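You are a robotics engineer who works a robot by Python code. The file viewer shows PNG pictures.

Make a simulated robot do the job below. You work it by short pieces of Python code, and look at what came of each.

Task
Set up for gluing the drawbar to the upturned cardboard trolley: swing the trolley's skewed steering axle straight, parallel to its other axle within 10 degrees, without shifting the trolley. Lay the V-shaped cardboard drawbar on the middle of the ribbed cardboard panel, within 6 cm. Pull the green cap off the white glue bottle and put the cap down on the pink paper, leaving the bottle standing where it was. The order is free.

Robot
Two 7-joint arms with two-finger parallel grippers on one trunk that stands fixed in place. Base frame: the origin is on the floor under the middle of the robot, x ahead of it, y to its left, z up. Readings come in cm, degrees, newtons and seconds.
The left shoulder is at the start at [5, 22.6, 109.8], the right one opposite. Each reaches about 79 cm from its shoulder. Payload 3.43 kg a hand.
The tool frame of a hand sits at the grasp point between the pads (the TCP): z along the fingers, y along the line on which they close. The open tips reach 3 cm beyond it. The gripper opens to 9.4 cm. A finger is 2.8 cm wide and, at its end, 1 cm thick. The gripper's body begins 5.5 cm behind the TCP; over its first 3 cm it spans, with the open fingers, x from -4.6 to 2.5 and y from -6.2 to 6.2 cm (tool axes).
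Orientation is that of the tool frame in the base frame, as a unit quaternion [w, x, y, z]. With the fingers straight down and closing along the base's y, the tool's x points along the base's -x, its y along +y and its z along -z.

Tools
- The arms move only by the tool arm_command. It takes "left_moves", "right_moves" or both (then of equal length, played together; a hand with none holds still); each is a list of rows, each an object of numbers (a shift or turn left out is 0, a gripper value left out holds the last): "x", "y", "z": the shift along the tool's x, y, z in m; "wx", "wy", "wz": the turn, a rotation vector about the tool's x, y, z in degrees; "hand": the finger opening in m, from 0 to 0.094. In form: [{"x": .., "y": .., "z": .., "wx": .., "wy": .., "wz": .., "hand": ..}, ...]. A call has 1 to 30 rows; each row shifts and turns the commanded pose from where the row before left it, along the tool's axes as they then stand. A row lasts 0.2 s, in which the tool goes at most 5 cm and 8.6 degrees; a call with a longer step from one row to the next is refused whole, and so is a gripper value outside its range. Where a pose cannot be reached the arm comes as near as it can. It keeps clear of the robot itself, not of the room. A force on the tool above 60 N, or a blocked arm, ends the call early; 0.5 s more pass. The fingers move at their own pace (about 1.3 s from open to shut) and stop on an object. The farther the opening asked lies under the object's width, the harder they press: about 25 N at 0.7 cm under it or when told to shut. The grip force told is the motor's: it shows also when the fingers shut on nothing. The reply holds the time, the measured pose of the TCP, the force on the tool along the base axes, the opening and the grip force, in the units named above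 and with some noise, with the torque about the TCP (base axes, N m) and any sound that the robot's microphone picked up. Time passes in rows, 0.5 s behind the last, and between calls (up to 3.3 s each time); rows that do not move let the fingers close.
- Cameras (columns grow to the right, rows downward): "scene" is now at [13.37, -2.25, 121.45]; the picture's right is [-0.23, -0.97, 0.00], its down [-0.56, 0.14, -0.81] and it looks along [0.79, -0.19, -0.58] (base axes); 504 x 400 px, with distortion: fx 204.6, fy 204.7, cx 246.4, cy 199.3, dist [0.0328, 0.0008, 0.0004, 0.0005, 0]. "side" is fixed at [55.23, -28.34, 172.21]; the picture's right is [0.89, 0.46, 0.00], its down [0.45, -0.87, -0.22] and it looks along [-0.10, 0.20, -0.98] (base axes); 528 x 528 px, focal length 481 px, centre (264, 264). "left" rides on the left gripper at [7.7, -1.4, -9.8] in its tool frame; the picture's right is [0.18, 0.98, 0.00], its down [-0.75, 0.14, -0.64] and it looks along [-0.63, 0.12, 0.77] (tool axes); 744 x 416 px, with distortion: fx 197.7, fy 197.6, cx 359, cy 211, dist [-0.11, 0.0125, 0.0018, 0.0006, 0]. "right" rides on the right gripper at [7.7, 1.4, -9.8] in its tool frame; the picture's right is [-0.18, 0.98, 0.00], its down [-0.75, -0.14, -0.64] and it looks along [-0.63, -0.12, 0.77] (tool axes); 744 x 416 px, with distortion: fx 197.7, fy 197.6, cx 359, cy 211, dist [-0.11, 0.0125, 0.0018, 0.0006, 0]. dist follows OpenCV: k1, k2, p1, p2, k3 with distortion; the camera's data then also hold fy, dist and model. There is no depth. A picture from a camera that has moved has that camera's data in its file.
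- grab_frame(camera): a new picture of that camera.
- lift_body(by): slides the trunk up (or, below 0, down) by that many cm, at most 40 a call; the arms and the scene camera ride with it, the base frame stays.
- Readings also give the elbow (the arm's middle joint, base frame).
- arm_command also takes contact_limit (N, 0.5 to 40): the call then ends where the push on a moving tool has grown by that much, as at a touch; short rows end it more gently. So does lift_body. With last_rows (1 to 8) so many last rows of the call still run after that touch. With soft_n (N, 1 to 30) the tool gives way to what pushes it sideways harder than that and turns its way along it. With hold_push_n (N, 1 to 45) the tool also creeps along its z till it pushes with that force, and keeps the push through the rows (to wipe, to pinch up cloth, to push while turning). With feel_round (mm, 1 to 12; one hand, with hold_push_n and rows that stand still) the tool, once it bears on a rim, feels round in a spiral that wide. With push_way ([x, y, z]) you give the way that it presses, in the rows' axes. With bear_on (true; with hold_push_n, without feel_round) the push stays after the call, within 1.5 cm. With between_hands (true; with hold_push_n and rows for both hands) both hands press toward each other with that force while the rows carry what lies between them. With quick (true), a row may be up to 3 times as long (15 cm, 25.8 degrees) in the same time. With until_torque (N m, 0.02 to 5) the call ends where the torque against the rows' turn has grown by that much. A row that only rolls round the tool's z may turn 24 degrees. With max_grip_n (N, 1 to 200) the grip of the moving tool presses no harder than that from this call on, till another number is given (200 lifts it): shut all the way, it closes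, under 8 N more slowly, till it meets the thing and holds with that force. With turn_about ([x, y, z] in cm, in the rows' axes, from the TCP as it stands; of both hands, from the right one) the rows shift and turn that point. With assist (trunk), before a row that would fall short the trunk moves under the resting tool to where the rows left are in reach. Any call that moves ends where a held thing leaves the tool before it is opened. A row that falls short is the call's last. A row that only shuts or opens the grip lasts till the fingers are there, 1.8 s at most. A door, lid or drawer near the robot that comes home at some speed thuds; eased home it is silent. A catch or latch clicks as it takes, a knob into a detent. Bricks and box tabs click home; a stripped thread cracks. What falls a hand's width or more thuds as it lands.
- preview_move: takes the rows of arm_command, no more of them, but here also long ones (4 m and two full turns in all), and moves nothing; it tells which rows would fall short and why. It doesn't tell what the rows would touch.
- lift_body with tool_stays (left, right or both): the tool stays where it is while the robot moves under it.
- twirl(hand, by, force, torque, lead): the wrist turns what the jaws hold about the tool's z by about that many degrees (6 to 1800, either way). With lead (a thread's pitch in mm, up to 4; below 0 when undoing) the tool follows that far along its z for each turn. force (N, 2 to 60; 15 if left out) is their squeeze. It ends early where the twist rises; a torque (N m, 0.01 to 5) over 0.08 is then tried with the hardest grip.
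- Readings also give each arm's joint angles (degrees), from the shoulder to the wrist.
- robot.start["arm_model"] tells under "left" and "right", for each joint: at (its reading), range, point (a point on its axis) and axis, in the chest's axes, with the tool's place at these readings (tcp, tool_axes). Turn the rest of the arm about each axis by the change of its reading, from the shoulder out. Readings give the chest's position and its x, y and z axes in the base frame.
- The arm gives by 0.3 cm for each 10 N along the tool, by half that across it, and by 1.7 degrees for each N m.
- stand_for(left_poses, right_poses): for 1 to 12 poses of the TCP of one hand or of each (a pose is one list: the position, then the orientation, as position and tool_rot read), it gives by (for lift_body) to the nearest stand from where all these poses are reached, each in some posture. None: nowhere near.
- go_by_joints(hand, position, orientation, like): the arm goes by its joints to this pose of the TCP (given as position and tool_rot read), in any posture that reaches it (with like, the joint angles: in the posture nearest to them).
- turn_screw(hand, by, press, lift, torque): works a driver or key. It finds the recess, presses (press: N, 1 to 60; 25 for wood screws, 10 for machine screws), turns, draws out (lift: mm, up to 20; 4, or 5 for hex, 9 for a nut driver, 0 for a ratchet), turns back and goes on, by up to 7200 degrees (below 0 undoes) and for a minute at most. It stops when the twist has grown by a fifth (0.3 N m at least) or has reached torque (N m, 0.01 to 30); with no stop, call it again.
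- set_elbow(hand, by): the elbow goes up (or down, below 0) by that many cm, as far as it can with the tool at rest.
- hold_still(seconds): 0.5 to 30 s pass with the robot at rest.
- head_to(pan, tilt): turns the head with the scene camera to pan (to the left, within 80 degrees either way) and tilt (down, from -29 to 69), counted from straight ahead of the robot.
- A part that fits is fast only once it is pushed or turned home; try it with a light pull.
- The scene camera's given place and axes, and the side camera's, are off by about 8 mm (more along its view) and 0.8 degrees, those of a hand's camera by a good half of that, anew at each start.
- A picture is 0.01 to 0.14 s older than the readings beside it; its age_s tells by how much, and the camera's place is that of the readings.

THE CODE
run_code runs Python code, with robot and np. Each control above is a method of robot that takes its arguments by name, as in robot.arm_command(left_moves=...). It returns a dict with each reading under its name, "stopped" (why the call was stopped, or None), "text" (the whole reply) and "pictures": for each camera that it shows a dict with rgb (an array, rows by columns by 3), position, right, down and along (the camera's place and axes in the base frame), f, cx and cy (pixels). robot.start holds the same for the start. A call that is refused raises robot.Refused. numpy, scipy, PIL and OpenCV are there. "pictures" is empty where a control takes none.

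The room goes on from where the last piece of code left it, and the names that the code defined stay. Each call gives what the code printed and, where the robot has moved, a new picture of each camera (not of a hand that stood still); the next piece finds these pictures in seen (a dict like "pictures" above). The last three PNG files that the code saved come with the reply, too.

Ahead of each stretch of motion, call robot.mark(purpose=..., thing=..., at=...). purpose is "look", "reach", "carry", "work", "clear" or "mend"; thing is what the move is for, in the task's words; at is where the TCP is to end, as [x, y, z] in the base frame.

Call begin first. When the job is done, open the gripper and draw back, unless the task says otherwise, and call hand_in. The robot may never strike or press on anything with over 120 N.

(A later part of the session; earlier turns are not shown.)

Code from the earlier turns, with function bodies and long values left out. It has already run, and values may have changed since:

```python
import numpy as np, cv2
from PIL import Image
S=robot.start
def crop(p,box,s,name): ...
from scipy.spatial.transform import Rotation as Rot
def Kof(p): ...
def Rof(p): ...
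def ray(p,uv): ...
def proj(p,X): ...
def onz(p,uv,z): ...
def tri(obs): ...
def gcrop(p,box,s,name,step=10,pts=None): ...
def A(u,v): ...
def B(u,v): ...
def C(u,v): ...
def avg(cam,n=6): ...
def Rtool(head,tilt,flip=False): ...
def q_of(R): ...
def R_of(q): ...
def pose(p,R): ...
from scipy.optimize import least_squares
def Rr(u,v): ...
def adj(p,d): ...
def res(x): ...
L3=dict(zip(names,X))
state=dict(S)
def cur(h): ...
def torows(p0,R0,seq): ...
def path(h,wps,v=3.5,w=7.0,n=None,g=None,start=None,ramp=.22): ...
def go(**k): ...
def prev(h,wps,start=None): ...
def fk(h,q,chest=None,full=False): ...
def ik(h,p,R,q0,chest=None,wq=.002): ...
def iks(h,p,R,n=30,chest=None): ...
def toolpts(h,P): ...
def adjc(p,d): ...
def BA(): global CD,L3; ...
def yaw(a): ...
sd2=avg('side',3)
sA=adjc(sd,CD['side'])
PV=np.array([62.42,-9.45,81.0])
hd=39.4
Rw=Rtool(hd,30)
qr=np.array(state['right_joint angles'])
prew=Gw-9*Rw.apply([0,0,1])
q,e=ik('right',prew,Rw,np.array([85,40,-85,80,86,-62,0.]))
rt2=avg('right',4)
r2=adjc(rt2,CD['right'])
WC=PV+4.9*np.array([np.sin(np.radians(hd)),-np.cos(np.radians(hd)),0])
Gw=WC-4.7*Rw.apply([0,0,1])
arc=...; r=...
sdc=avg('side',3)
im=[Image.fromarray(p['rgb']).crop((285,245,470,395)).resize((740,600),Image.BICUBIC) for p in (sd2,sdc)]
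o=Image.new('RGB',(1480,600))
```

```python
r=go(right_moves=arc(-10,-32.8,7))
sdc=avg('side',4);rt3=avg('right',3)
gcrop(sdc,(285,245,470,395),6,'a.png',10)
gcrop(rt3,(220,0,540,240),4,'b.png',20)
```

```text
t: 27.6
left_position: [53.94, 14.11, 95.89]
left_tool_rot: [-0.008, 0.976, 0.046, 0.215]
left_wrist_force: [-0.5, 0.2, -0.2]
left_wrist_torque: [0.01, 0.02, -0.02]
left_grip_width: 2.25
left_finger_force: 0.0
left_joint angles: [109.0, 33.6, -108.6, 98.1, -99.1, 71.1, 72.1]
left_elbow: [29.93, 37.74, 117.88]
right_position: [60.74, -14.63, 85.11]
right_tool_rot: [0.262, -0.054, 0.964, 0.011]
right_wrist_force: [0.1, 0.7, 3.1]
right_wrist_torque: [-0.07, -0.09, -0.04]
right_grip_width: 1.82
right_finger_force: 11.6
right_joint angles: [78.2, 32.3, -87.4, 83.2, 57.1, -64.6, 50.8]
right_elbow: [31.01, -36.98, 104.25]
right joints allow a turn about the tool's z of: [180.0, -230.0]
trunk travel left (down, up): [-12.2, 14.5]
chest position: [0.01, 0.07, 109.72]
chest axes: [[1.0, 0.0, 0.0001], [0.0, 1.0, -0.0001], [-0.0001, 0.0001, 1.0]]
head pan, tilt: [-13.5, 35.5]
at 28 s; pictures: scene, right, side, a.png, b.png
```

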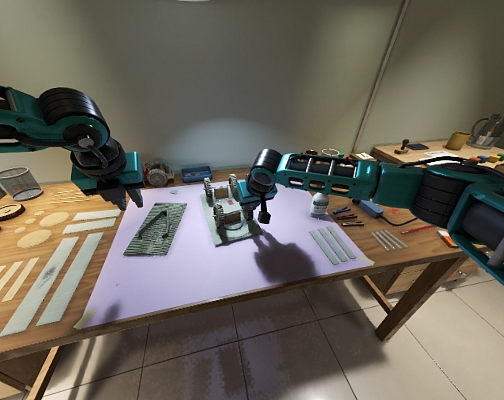

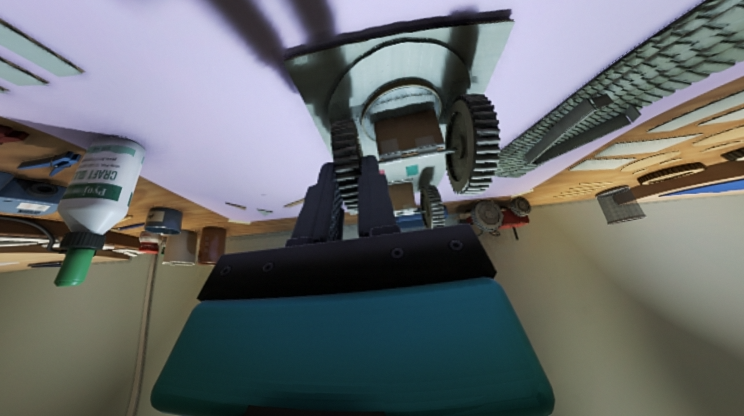

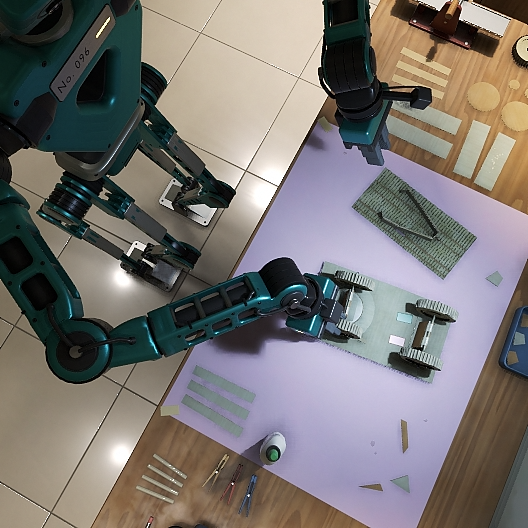

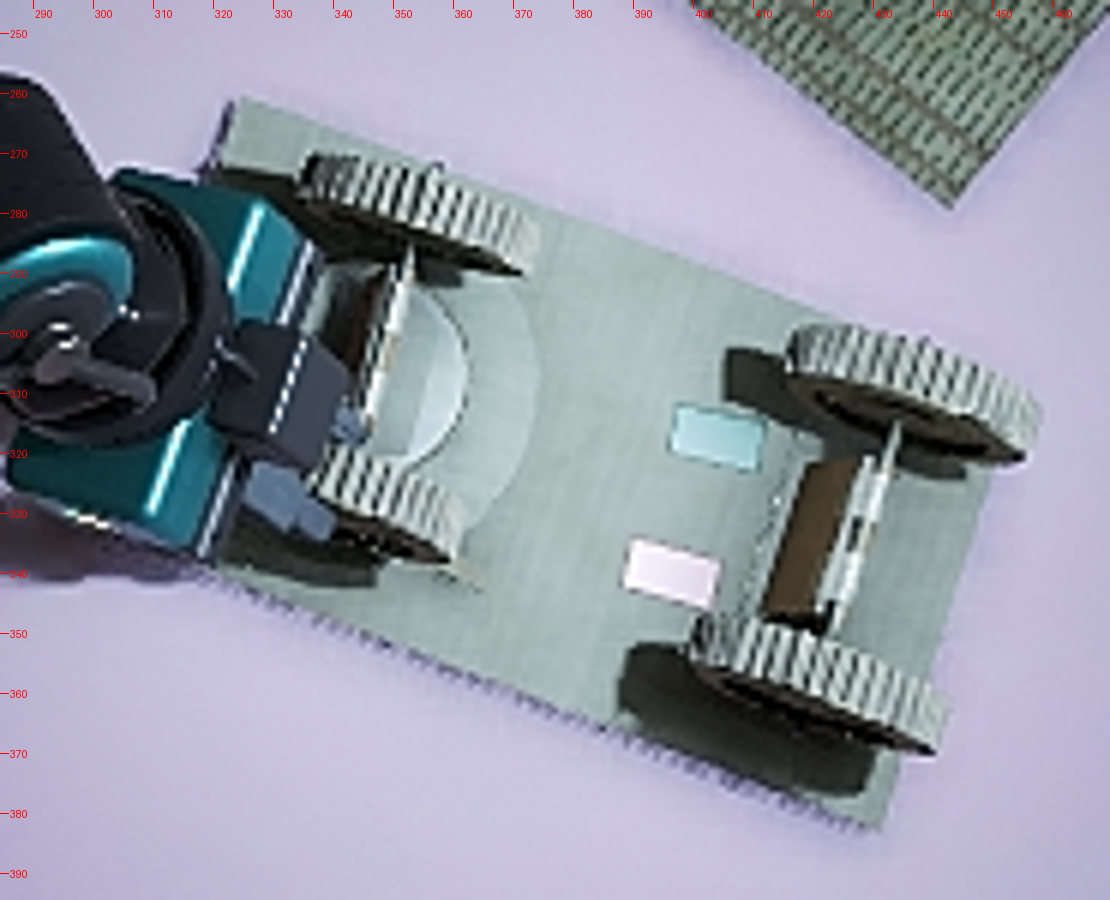

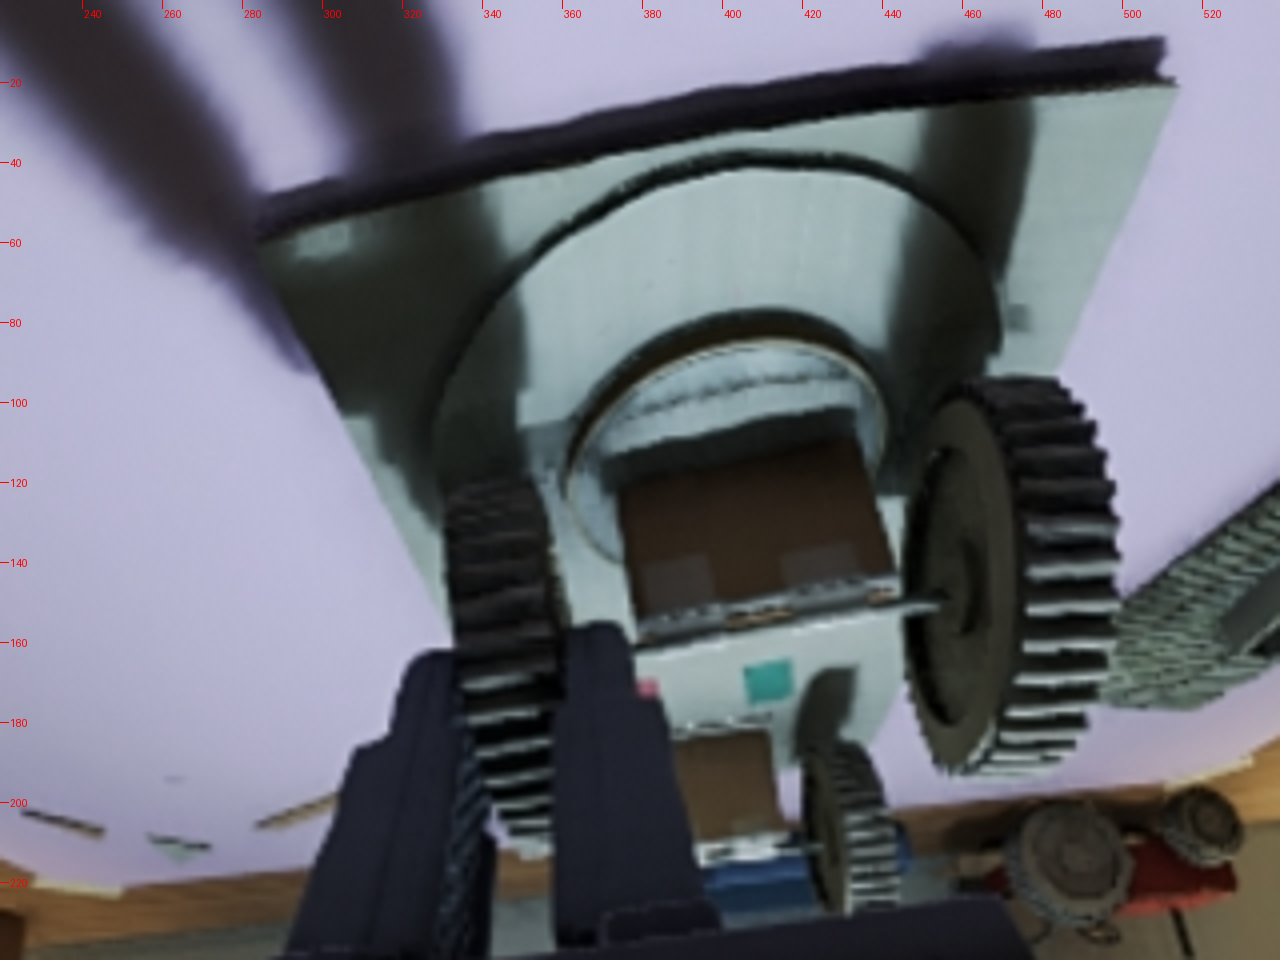

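```python
CAP=np.array([61.96,-39.32]);Rc=Rtool(-5,25);zc=Rc.apply([0,0,1])
Gc=np.r_[CAP,87.2]-3*zc;prec=Gc-6*zc
p0,R0=cur('right');z0=R0.apply([0,0,1])
rows=[dict(hand=.038)]*3+path('right',[(p0-6*z0,R0),([56.5,-23,96],Rtool(3,28)),(prec,Rc)],v=3.0)
t=robot.preview_move(right_moves=rows)['text'];print(len(rows),t,Gc,prec)
if t.startswith('every'):
    robot.mark(purpose='clear',thing="trolley's steering axle",at=[float(a) for a in p0-6*z0])
    r=go(right_moves=rows[:3],max_grip_n=200)
    robot.mark(purpose='reach',thing='green cap of the glue bottle',at=[float(a) for a in Gc])
    r=go(right_moves=rows[3:])
sdc=avg('side',4);rt4=avg('right',4);st4=dict(state)
gcrop(sdc,(285,245,470,395),6,'a.png',10)
r4=adjc(rt4,CD['right'])
gcrop(rt4,(280,60,440,230),6,'b.png',10,proj(r4,[np.r_[CAP,z] for z in(75,86.25,89.1)]))
```

```text
17 every row is in reach [ 60.7  -39.21  89.92] [ 58.17 -38.99  95.36]
t: 28.7
left_position: [53.96, 14.1, 95.91]
left_tool_rot: [-0.008, 0.976, 0.046, 0.215]
left_wrist_force: [-0.4, 0.2, 0.4]
left_mean force: [0.2, -0.18, 0.13]
left_wrist_torque: [0.01, -0.04, 0.0]
left_grip_width: 2.25
left_finger_force: 0.0
left_joint angles: [109.0, 33.6, -108.6, 98.1, -99.1, 71.1, 72.1]
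left_elbow: [29.99, 37.93, 117.83]
right_position: [60.65, -14.62, 84.86]
right_tool_rot: [0.258, -0.055, 0.965, 0.013]
right_wrist_force: [-0.2, -0.1, -0.5]
right_mean force: [0.18, 0.02, 0.46]
right_wrist_torque: [0.02, 0.01, -0.01]
right_grip_width: 3.8
right_finger_force: 0.2
right_joint angles: [78.1, 32.2, -87.3, 82.8, 57.7, -64.6, 50.3]
right_elbow: [31.58, -37.03, 104.18]
right joints allow a turn about the tool's z of: [180.0, -230.0]
trunk travel left (down, up): [-12.2, 14.5]
chest position: [0.02, 0.06, 109.72]
chest axes: [[1.0, 0.0, 0.0], [0.0, 1.0, 0.0], [0.0, 0.0, 1.0]]
head pan, tilt: [-13.5, 35.5]
t: 31.9
left_position: [53.96, 14.1, 95.9]
left_tool_rot: [-0.008, 0.976, 0.046, 0.215]
left_wrist_force: [-0.4, -0.8, 0.2]
left_wrist_torque: [0.02, -0.01, -0.01]
left_grip_width: 2.25
left_finger_force: 0.1
left_joint angles: [109.0, 33.6, -108.6, 98.1, -99.1, 71.1, 72.1]
left_elbow: [29.99, 37.93, 117.83]
right_position: [58.21, -39.2, 95.08]
right_tool_rot: [0.214, 0.041, 0.976, -0.004]
right_wrist_force: [-0.4, -0.4, -0.4]
right_wrist_torque: [-0.03, -0.02, -0.05]
right_grip_width: 3.8
right_finger_force: 0.2
right_joint angles: [85.5, 58.8, -78.4, 80.7, 75.9, -74.9, 27.0]
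right_elbow: [22.21, -47.49, 108.93]
right joints allow a turn about the tool's z of: [140.0, -200.0]
trunk travel left (down, up): [-12.2, 14.5]
chest position: [0.02, 0.06, 109.72]
chest axes: [[1.0, 0.0, 0.0], [0.0, 1.0, 0.0], [0.0, 0.0, 1.0]]
head pan, tilt: [-13.5, 35.5]
at 32 s; pictures: scene, right, side, a.png, b.png
```

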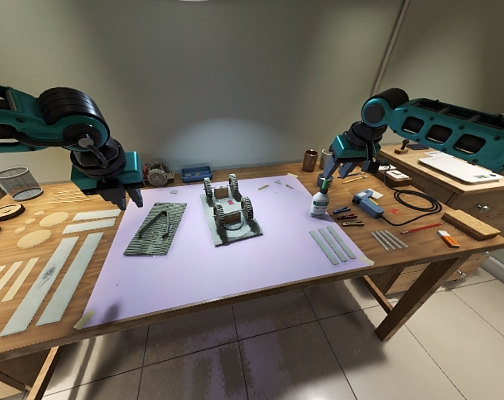

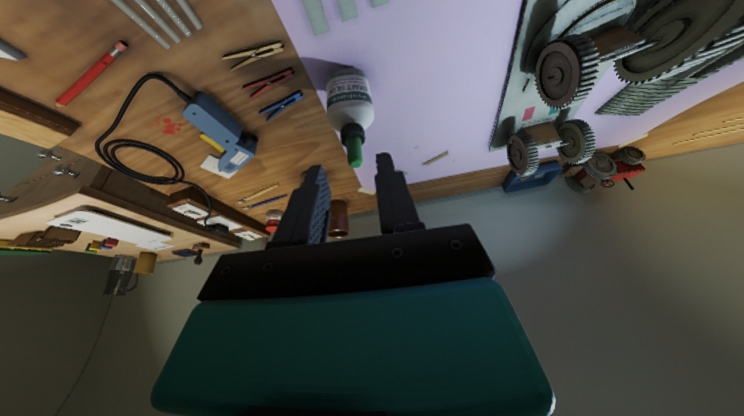

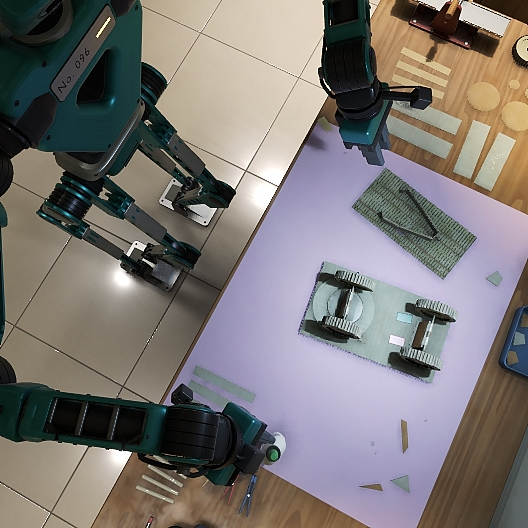

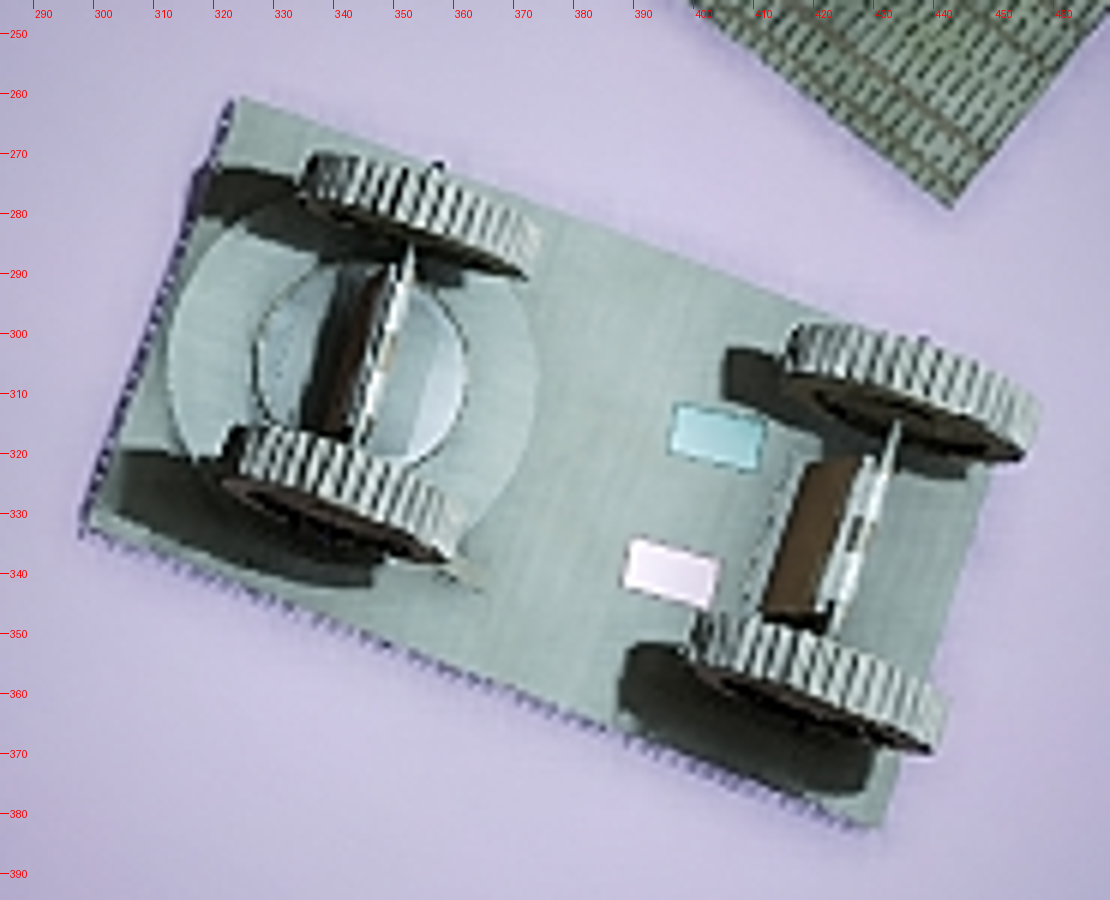

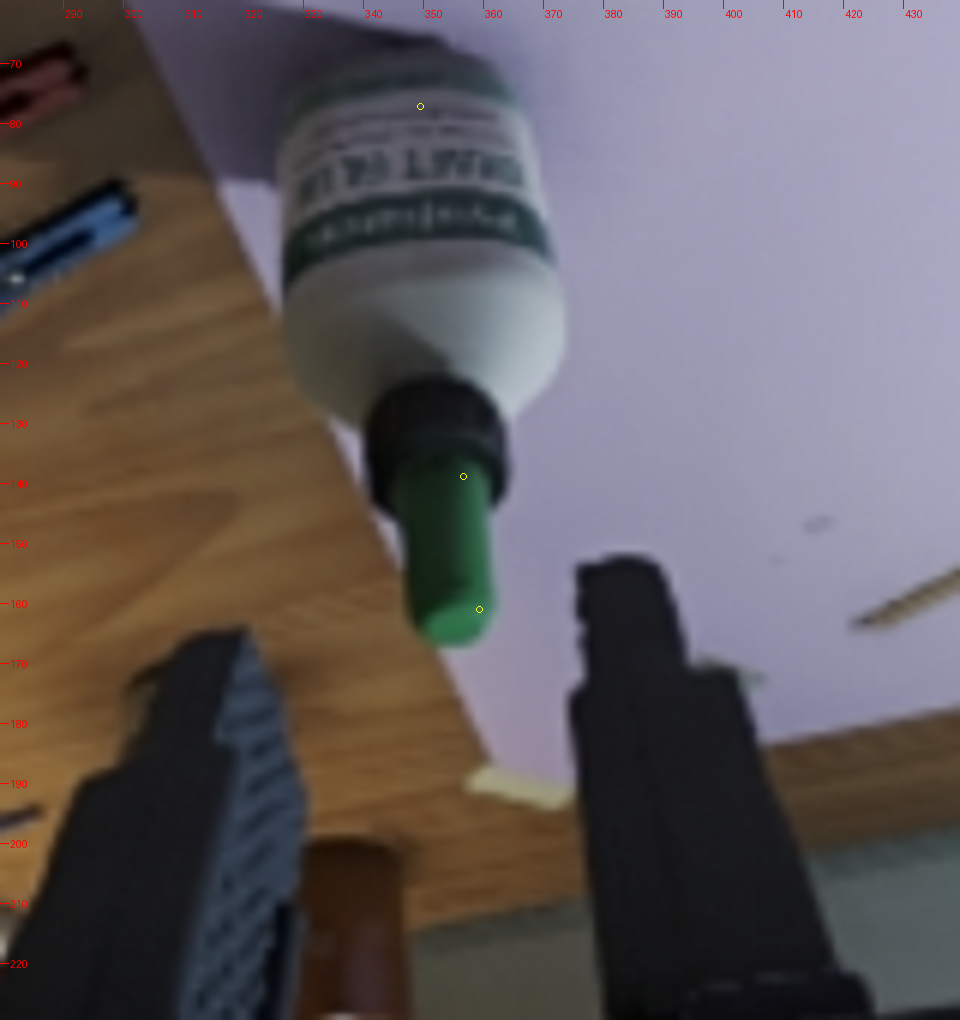

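```python
a,b=onz(sA,(357.3,272),81),onz(sA,(344.5,318),81);c,d=onz(sA,(438.3,301),81),onz(sA,(423.3,349),81)
print('steer',np.degrees(np.arctan2(*(a-b)[1::-1])),'rear',np.degrees(np.arctan2(*(c-d)[1::-1])))
r3=adjc(rt3,CD['right'])
gcrop(rt3,(35,120,175,300),5.5,'a.png',10,proj(r3,[np.r_[CAP,z] for z in(75,86.25,89.1)]))
print('top',tri([(r3,(67,283)),(r4,(355,163))]), onz(r4,(355,163),89.1))
print('bot',tri([(r3,(81,250)),(r4,(352.7,140))]), onz(r4,(352.7,140),86.25))
p0,R0=cur('right')
print(proj(r4,[p0+R0.apply([1.27,s*1.9,3]) for s in(-1,1)]))
```

```text
steer 100.11068418717618 rear 96.31086021104564
top (array([ 62.21, -39.81,  88.97]), [0.02, 0.02]) [ 62.08 -39.77  89.1 ]
bot (array([ 62.17, -39.76,  86.14]), [0.06, 0.06]) [ 61.97 -39.75  86.25]
[[326.14 164.24]
 [378.92 154.94]]
at 32 s; pictures: a.png
```

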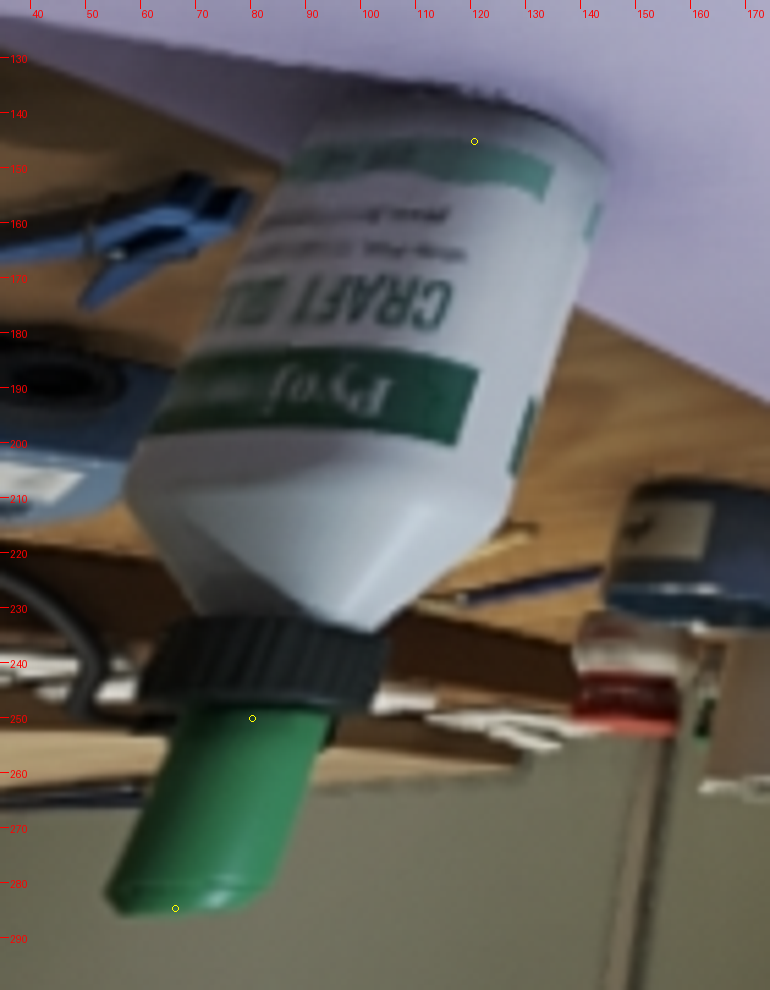

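```python
def tool_from_cam(p,h):
    c0=S['pictures'][h];Rt0=R_of(S[h+'_tool_rot']).as_matrix();pt0=np.array(S[h+'_position'])
    Rc_t=Rt0.T@Rof(c0).T;pc_t=Rt0.T@(np.array(c0['position'])-pt0)
    Rt=Rof(p).T@Rc_t.T;return np.array(p['position'])-Rt@pc_t,Rot.from_matrix(Rt)
pt,Rt=tool_from_cam(rt4,'right');print(pt,q_of(Rt),p0)
print(proj(r4,[pt+Rt.apply([1.27,s*1.9,3]) for s in(-1,1)]))
ang=lambda a,b:np.degrees(np.arctan2(*(a-b)[1::-1]))
print('base edge',ang(onz(r3,(514,20.5),75.4),onz(r3,(283.5,59.5),75.4)),'block foot',ang(onz(r3,(432,108.5),77),onz(r3,(374,122),77)),'axle',ang(onz(r3,(455,150.5),81),onz(r3,(378,162.5),81)))
gcrop(sdc,(315,262,380,345),11,'a.png',5)
```

```text
[ 58.11 -39.47  95.02] [0.21375793174054442, 0.040411750808356184, 0.9760352908367459, -0.005435812343796429] [ 58.21 -39.2   95.08]
[[321.98 163.71]
 [374.62 154.18]]
base edge 96.17712962677174 block foot 101.62230594794454 axle 96.71227976199589
at 32 s; pictures: a.png
```

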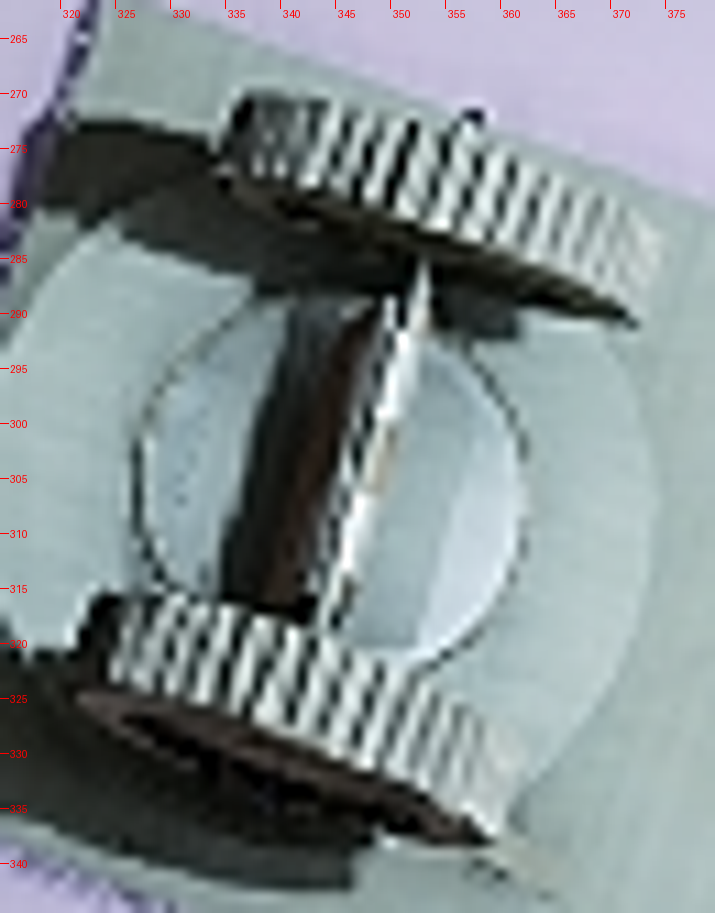

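```python
def settled(h):
    p=robot.grab_frame(camera=h)['pictures'][h];pt,Rt=tool_from_cam(p,h)
    state[h+'_position']=list(pt);state[h+'_tool_rot']=q_of(Rt);return p
rt5=settled('right');print(cur('right')[0])
r5=adjc(rt5,CD['right'])
CAP=np.array([62.12,-39.75])
gcrop(rt5,(280,60,440,230),5,'a.png',10,proj(r5,[np.r_[CAP,z] for z in(75,86.2,89.05)]))
```

```text
[ 58.11 -39.47  95.02]
at 32 s; pictures: a.png
```

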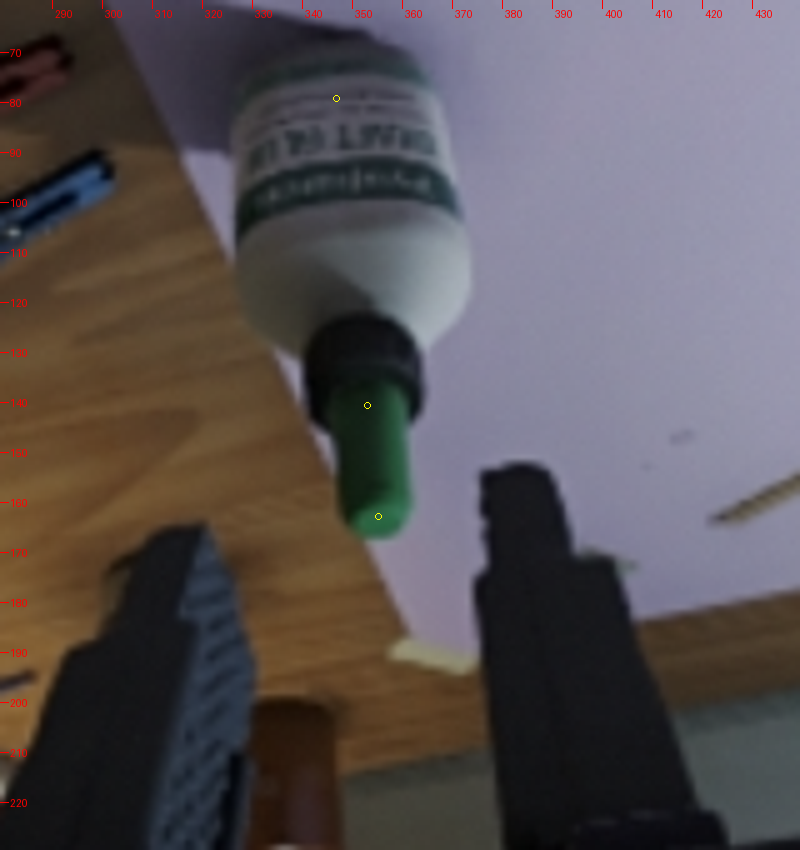

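```python
Gc=np.r_[CAP,87.25]-3*zc+np.array([-.1,0,0])
r=go(right_moves=path('right',[(Gc,Rc)],n=6,g=3.0))
rt6=settled('right');print(cur('right')[0],Gc)
r6=adjc(rt6,CD['right'])
gcrop(rt6,(280,60,440,240),5.5,'a.png',10,proj(r6,[np.r_[CAP,z] for z in(75,86.2,89.05)]))
```

```text
t: 33.6
left_position: [53.96, 14.11, 95.91]
left_tool_rot: [-0.008, 0.976, 0.046, 0.215]
left_wrist_force: [0.0, -0.5, -0.7]
left_wrist_torque: [0.03, 0.02, 0.01]
left_grip_width: 2.25
left_finger_force: 0.0
left_joint angles: [109.3, 33.6, -108.4, 98.0, -98.7, 71.4, 71.9]
left_elbow: [30.17, 37.88, 117.48]
right_position: [60.7, -39.41, 89.99]
right_tool_rot: [0.217, 0.045, 0.975, -0.01]
right_wrist_force: [0.9, -0.2, -0.9]
right_wrist_torque: [0.02, -0.02, -0.04]
right_grip_width: 3.02
right_finger_force: 0.1
right_joint angles: [83.4, 54.3, -83.1, 72.9, 75.2, -67.4, 25.7]
right_elbow: [24.31, -46.15, 107.08]
right joints allow a turn about the tool's z of: [150.0, -200.0]
trunk travel left (down, up): [-12.2, 14.5]
chest position: [0.0, -0.04, 109.32]
chest axes: [[1.0, 0.0, 0.0], [0.0, 1.0, 0.0], [0.0, 0.0, 1.0]]
head pan, tilt: [-13.5, 35.5]
[ 60.79 -39.57  90.11] [ 60.76 -39.64  89.97]
at 34 s; pictures: scene, right, side, a.png
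```

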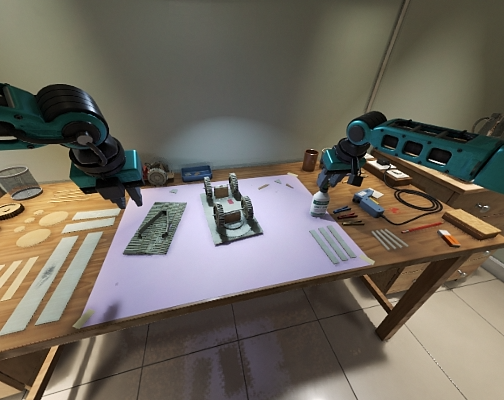

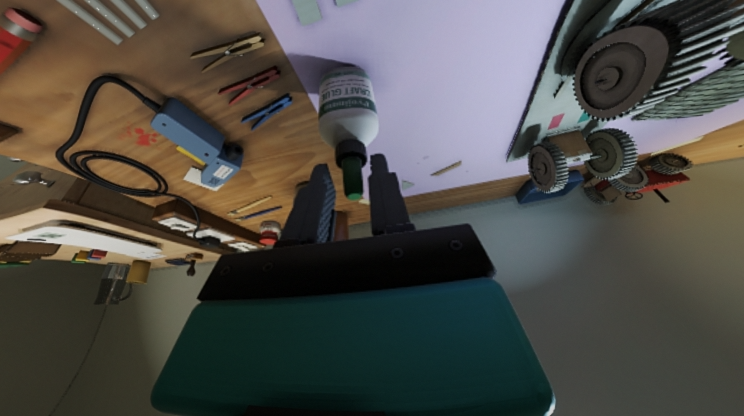

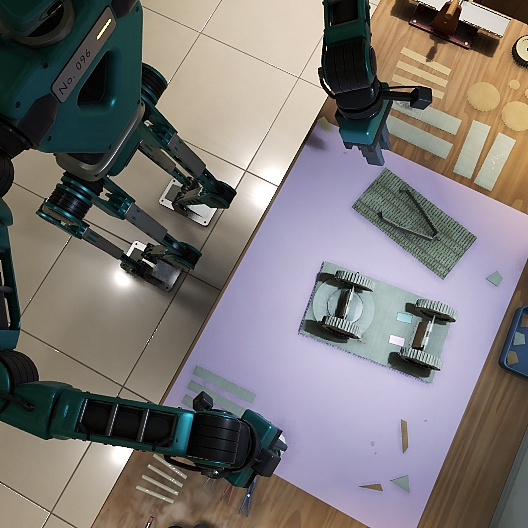

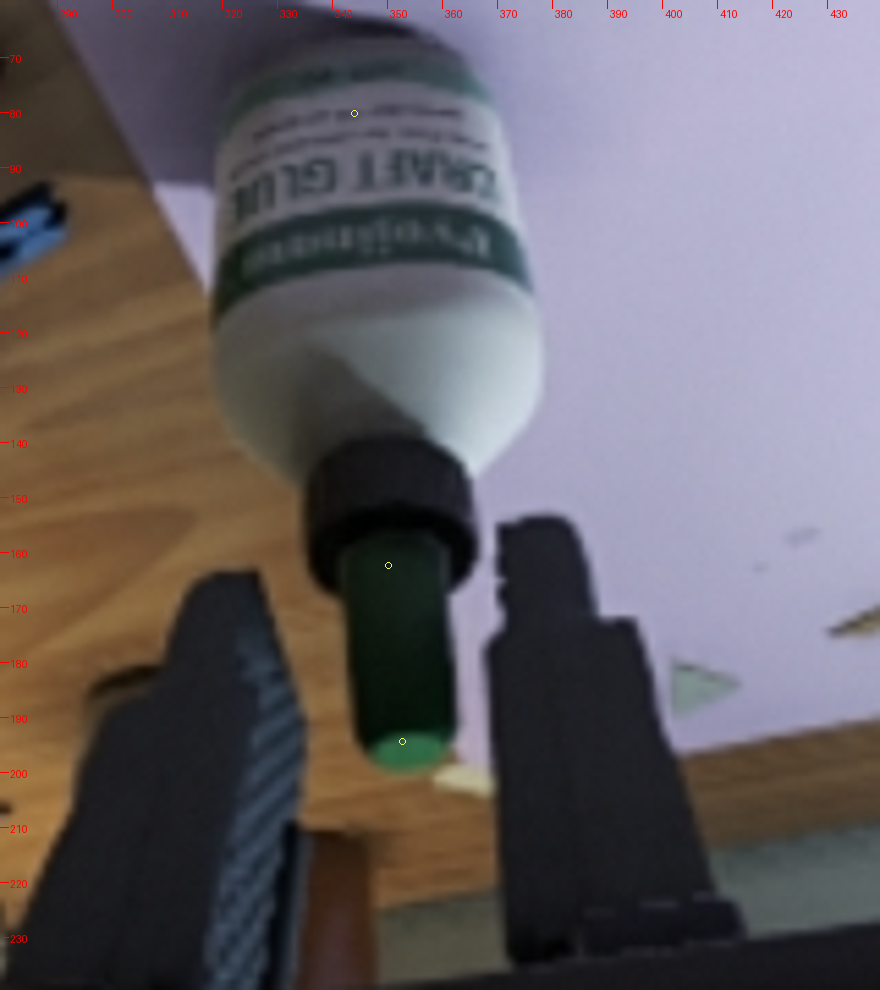

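```python
r=go(right_moves=[dict(hand=0.0)],max_grip_n=20)
rt7=settled('right');pc0,Rc0=cur('right');print(pc0)
robot.mark(purpose='work',thing='green cap of the glue bottle',at=[float(a) for a in pc0+[0,0,5]])
r=go(right_moves=path('right',[(pc0+[0,0,1.0],Rc0)],n=5)+[{}]*3)
rt8=settled('right');print(cur('right')[0])
im=[Image.fromarray(p['rgb']).crop((280,40,430,240)).resize((675,900),Image.BICUBIC) for p in (rt7,rt8)]
o=Image.new('RGB',(1350,900));o.paste(im[0],(0,0));o.paste(im[1],(675,0));o.save('a.png')
```

```text
t: 34.5
left_position: [53.96, 14.11, 95.9]
left_tool_rot: [-0.008, 0.976, 0.046, 0.215]
left_wrist_force: [0.3, -0.1, -0.2]
left_mean force: [0.07, -0.06, 0.13]
left_wrist_torque: [0.0, -0.01, 0.02]
left_grip_width: 2.25
left_finger_force: 0.1
left_joint angles: [109.3, 33.6, -108.4, 98.0, -98.7, 71.4, 71.9]
left_elbow: [30.17, 37.88, 117.48]
right_position: [60.71, -39.39, 89.98]
right_tool_rot: [0.217, 0.045, 0.975, -0.01]
right_wrist_force: [-0.5, -0.6, 0.3]
right_mean force: [0.08, -0.1, 0.22]
right_wrist_torque: [-0.01, 0.02, 0.01]
right_grip_width: 1.58
right_finger_force: 19.0
right_joint angles: [83.3, 54.3, -83.1, 72.9, 75.2, -67.4, 25.7]
right_elbow: [24.31, -46.15, 107.08]
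right joints allow a turn about the tool's z of: [150.0, -200.0]
trunk travel left (down, up): [-12.2, 14.5]
chest position: [0.0, -0.04, 109.32]
chest axes: [[1.0, 0.0, 0.0], [0.0, 1.0, 0.0], [0.0, 0.0, 1.0]]
head pan, tilt: [-13.5, 35.5]
[ 60.79 -39.56  90.1 ]
t: 36.2
left_position: [53.97, 14.1, 95.9]
left_tool_rot: [-0.008, 0.976, 0.046, 0.215]
left_wrist_force: [-0.2, 0.9, -0.8]
left_mean force: [0.05, 0.19, -0.16]
left_wrist_torque: [0.0, -0.01, -0.02]
left_grip_width: 2.25
left_finger_force: 0.0
left_joint angles: [109.3, 33.6, -108.4, 98.0, -98.7, 71.4, 71.9]
left_elbow: [30.17, 37.88, 117.48]
right_position: [60.88, -39.14, 91.07]
right_tool_rot: [0.216, 0.045, 0.975, -0.011]
right_wrist_force: [1.0, -1.3, -1.3]
right_mean force: [0.16, 0.05, -1.27]
right_wrist_torque: [-0.02, 0.04, 0.0]
right_grip_width: 1.58
right_finger_force: 19.3
right_joint angles: [84.3, 54.0, -82.6, 73.0, 75.4, -68.9, 25.7]
right_elbow: [24.55, -46.08, 107.55]
right joints allow a turn about the tool's z of: [150.0, -200.0]
trunk travel left (down, up): [-12.2, 14.5]
chest position: [0.01, -0.05, 109.32]
chest axes: [[1.0, 0.0, -0.0001], [0.0, 1.0, 0.0001], [0.0001, -0.0001, 1.0]]
head pan, tilt: [-13.5, 35.5]
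[ 61.01 -39.4   91.16]
at 36 s; pictures: scene, right, side, a.png
```

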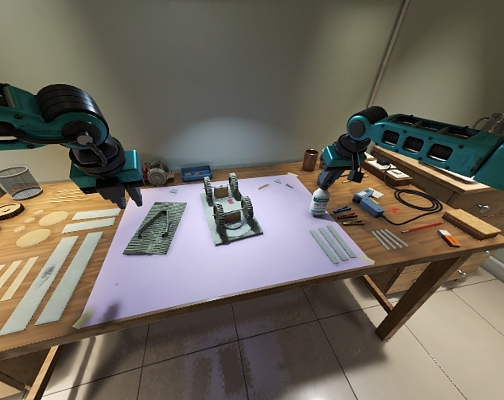

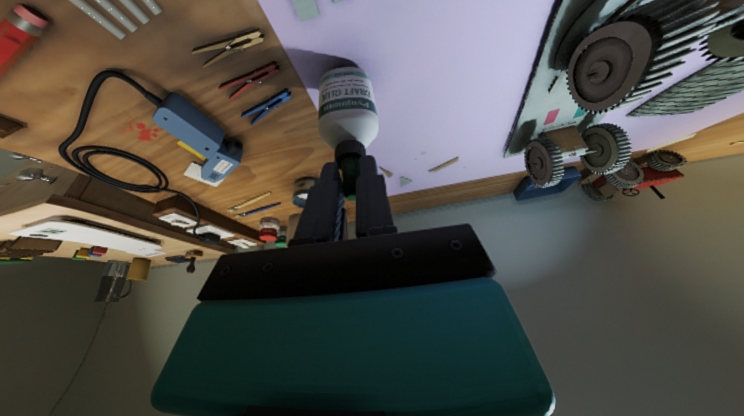

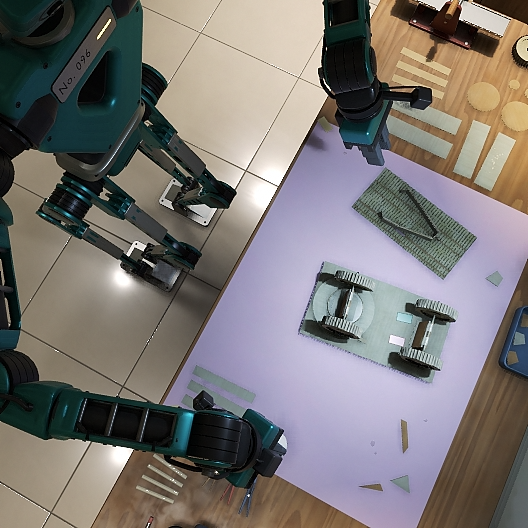

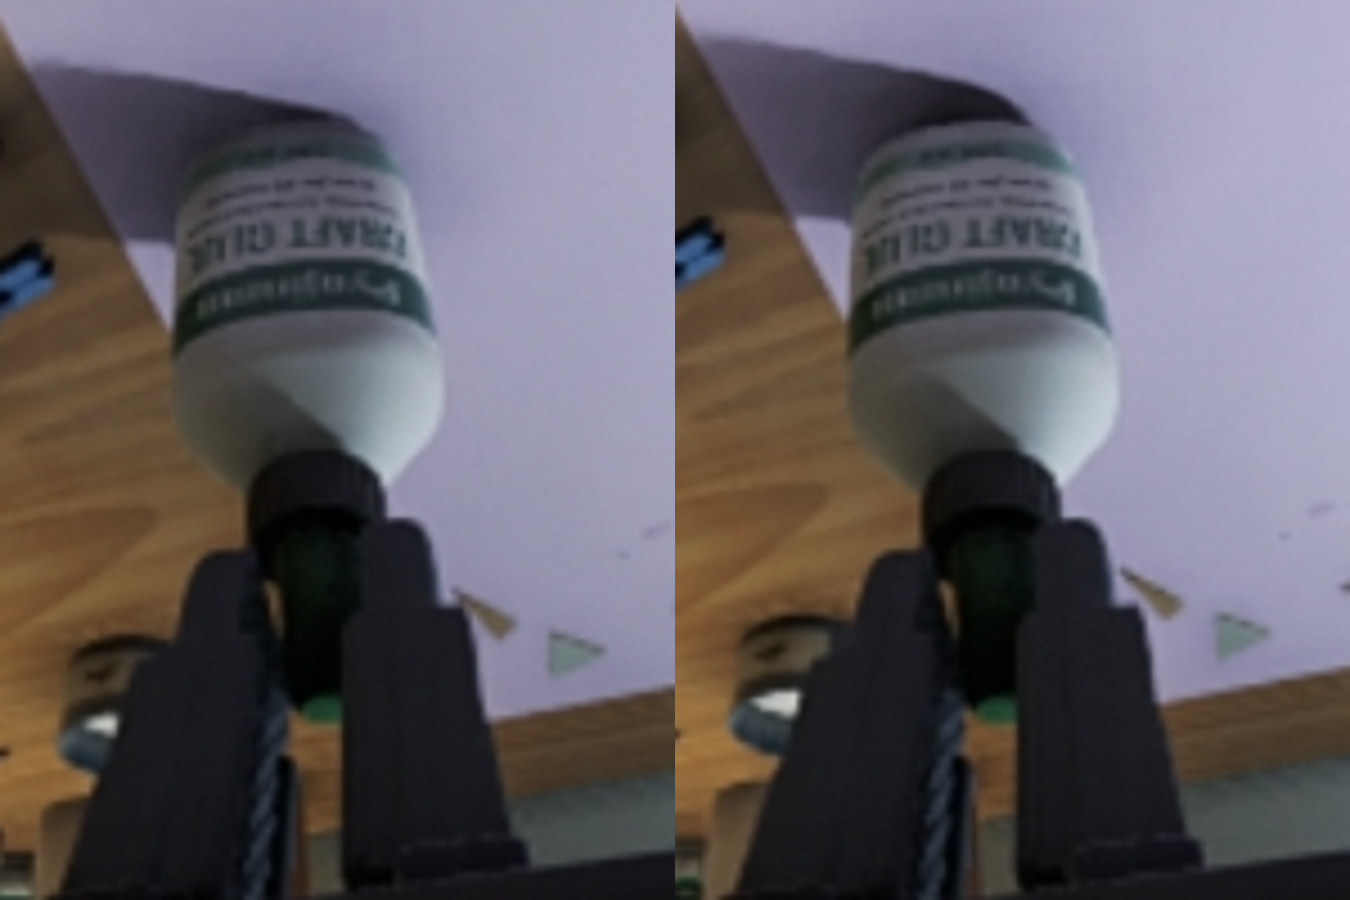

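```python
def ell(c,a,b,phi,z,n=40):
    t=np.linspace(0,2*np.pi,n,endpoint=False);u=np.array([np.cos(np.radians(phi)),np.sin(np.radians(phi))]);v=np.array([-u[1],u[0]])
    return np.c_[np.array(c)+np.outer(a*np.cos(t),u)+np.outer(b*np.sin(t),v),np.full(n,z)]
# outline points of the bottle's body in the start side picture
out=np.array([(276.5,431.3),(281,433.5),(284.3,438.5),(285.7,444.5),(284,450.5),(280.5,456),(274,462.3),(268,464.8),(263,463),(260.2,458),(259.5,451),(261.3,444.5),(265,438.5),(270.5,433.5)])
def fit(x):
    c=x[:2];P=np.r_[ell(c,x[2],x[3],x[4],75.2,80),ell(c,x[2],x[3],x[4],82.3,80)]
    H=cv2.convexHull(proj(sA,P).astype(np.float32))
    return [cv2.pointPolygonTest(H,(float(u),float(v)),True) for u,v in out]
s=least_squares(fit,[62,-39.4,2.9,1.9,-90],diff_step=1e-3);print(s.x,np.abs(s.fun).max())
a_,b_,phi=s.x[2:]
Pm=lambda c:np.r_[ell(c,a_,b_,phi,75.0,24),ell(c,a_,b_,phi,82.3,24),ell(c,1.4,1.4,0,84.7,12),ell(c,1.4,1.4,0,86.2,12)]
gcrop(rt3,(35,120,175,300),5,'a.png',10,proj(r3,Pm(CAP)))
gcrop(rt6,(300,55,400,210),6,'b.png',10,proj(r6,Pm(CAP)))
ql=np.array(state['left_joint angles'])
for B_,hdL,tl in [((50,-24),-60,78),((50,-24),-70,78),((49,-22),-70,75),((49,-22),-80,75)]:
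    RL=Rtool(hdL,tl,True);zL=RL.apply([0,0,1]);GL=np.r_[B_,80]-1.2*zL
    q,e=ik('left',GL,RL,np.array([60,-10,-80,70,-60,20,0.]));print(B_,hdL,GL,q.round(0),round(e,2),fk('left',q,full=True)[2][3])
    prev('left',[([48,3,92],Rtool(hdL/2,50,True)),(GL-8*zL,RL),(GL,RL)])
```

```text
[  62.02  -39.48    2.71    1.72 -105.37] 0.5813719878942746
(50, -24) -60 [ 49.41 -22.98  80.25] [  68.   -4. -112.   66.  -50.  -22.  -48.] 0.0 [32.77 18.35 97.52]
every row is in reach
(50, -24) -70 [ 49.6  -22.9   80.25] [ 46.  -3. -71.  61. -77.  12. -62.] 0.0 [27.2  18.86 88.79]
every row is in reach
(49, -22) -70 [ 48.6  -20.91  80.31] [ 62.   3. -98.  69. -83.  -3. -30.] 0.0 [31.78 22.12 94.83]
every row is in reach
(49, -22) -80 [ 48.8  -20.86  80.31] [ 48.  -0. -69.  61. -70.  26. -71.] 0.0 [27.94 20.42 89.39]
every row is in reach
at 36 s; pictures: scene, side, a.png, b.png
```

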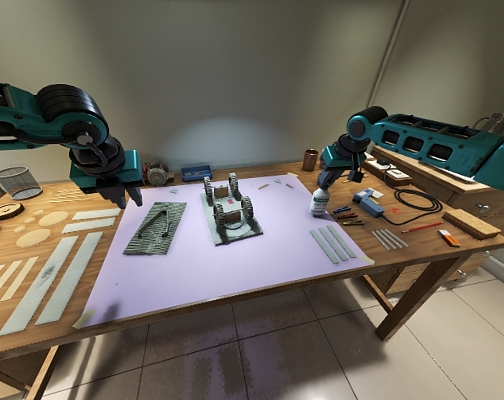

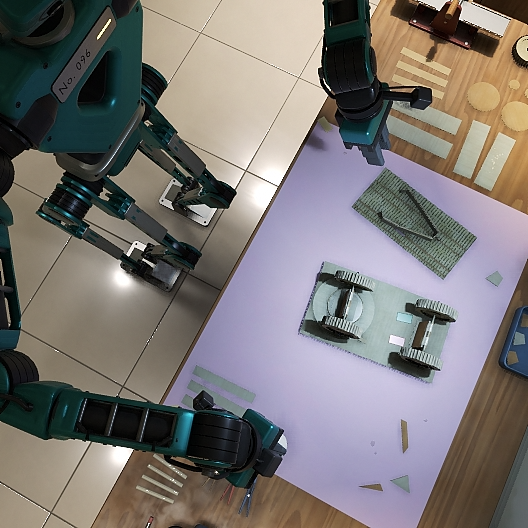

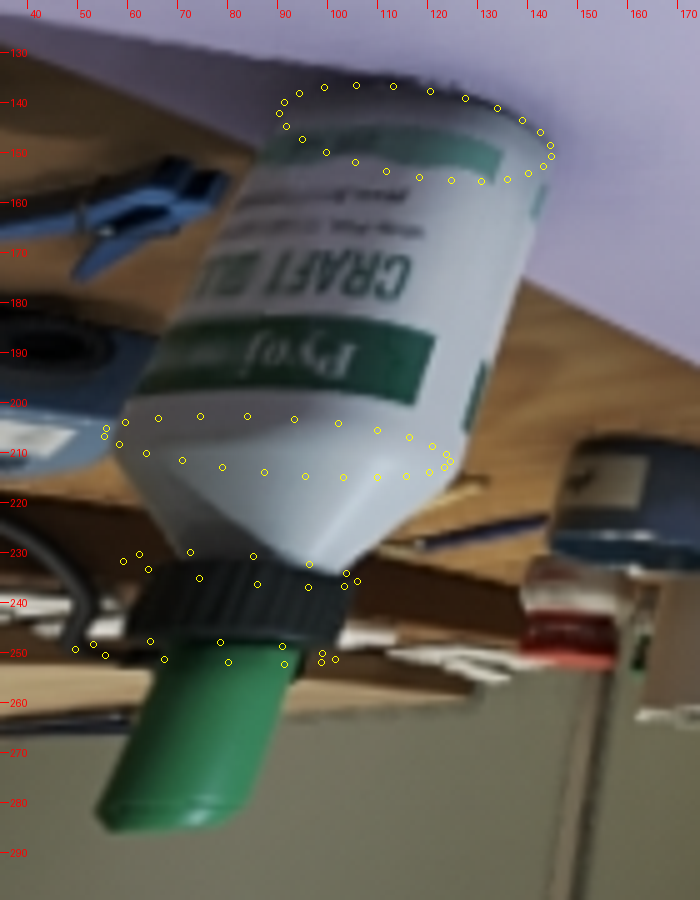

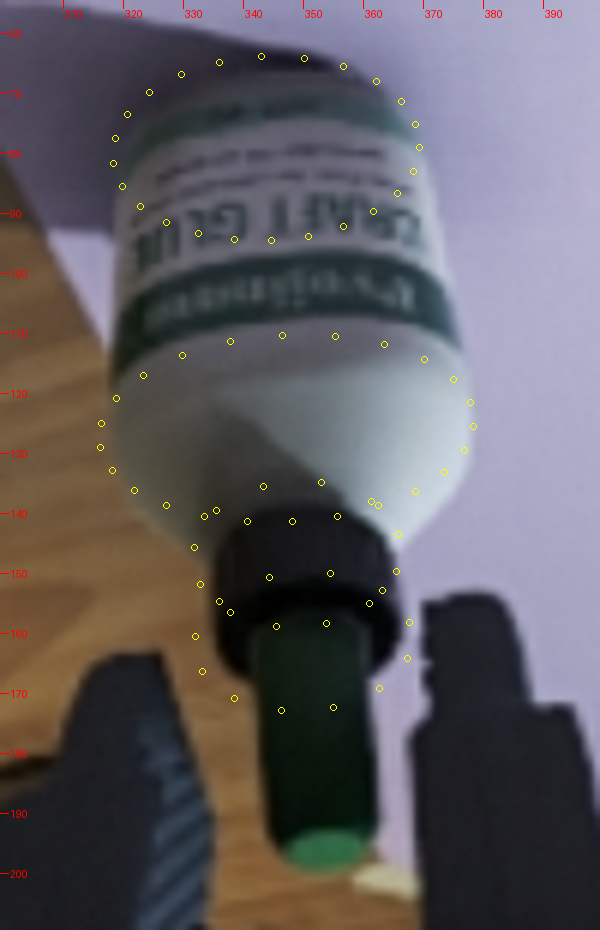

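```python
pR,RR=cur('right');pL,RL0=cur('left')
BM=np.array([49.5,-23.5]);YW=34
offs=pc0-np.r_[CAP,0]
Pset=np.r_[BM,0]+yaw(YW).apply(offs);Rset=yaw(YW)*Rc0
RL=Rtool(-68,75,True);zL=RL.apply([0,0,1]);GL=np.r_[BM,79.7]-1.2*zL;preL=GL-8.5*zL
rowsL=path('left',[([47.5,3,92],Rtool(-32,50,True)),(preL,RL)],g=6.5,v=3,w=6.5)
rowsR=path('right',[((pR+Pset)/2+[0,0,.7],yaw(YW/2)*Rc0),(Pset+[0,0,.8],Rset)],n=len(rowsL),ramp=.4)
print(len(rowsL),Pset,GL,preL)
t=robot.preview_move(left_moves=rowsL+torows(preL,RL,[(GL,RL,None),(GL,RL,None)]),right_moves=rowsR+torows(Pset+[0,0,.8],Rset,[(Pset,Rset,None),(Pset+[0,0,6],Rset,None)]))['text'];print(t)
if t.startswith('every'):
    robot.mark(purpose='carry',thing='white glue bottle (into reach of the left hand, which is to hold it)',at=[float(a) for a in Pset])
    r=go(left_moves=rowsL,right_moves=rowsR)
```

```text
19 [ 48.29 -24.09  90.1 ] [ 49.07 -22.43  80.01] [ 45.99 -14.81  82.21]
every row is in reach
t: 40.5
left_position: [46.18, -14.9, 82.24]
left_tool_rot: [0.339, 0.659, -0.441, 0.507]
left_wrist_force: [0.6, -0.5, 1.0]
left_wrist_torque: [0.02, -0.01, -0.02]
left_grip_width: 6.48
left_finger_force: 0.0
left_joint angles: [53.2, 16.5, -85.4, 88.6, -157.6, 9.5, 33.3]
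left_elbow: [29.07, 29.12, 91.99]
right_position: [48.22, -24.11, 91.02]
right_tool_rot: [0.209, -0.241, 0.946, 0.053]
right_wrist_force: [0.0, 0.3, -0.6]
right_wrist_torque: [-0.01, -0.01, 0.0]
right_grip_width: 1.58
right_finger_force: 18.9
right_joint angles: [80.8, 62.9, -81.2, 112.7, 77.1, -68.9, 22.2]
right_elbow: [20.28, -48.81, 107.03]
left joints allow a turn about the tool's z of: [210.0, -190.0]
right joints allow a turn about the tool's z of: [150.0, -190.0]
trunk travel left (down, up): [-12.2, 14.5]
chest position: [-0.03, -0.09, 109.36]
chest axes: [[1.0, 0.0, -0.0001], [0.0, 1.0, 0.0001], [0.0001, -0.0001, 1.0]]
head pan, tilt: [-13.5, 35.5]
at 40 s; pictures: scene, right, left, side
```

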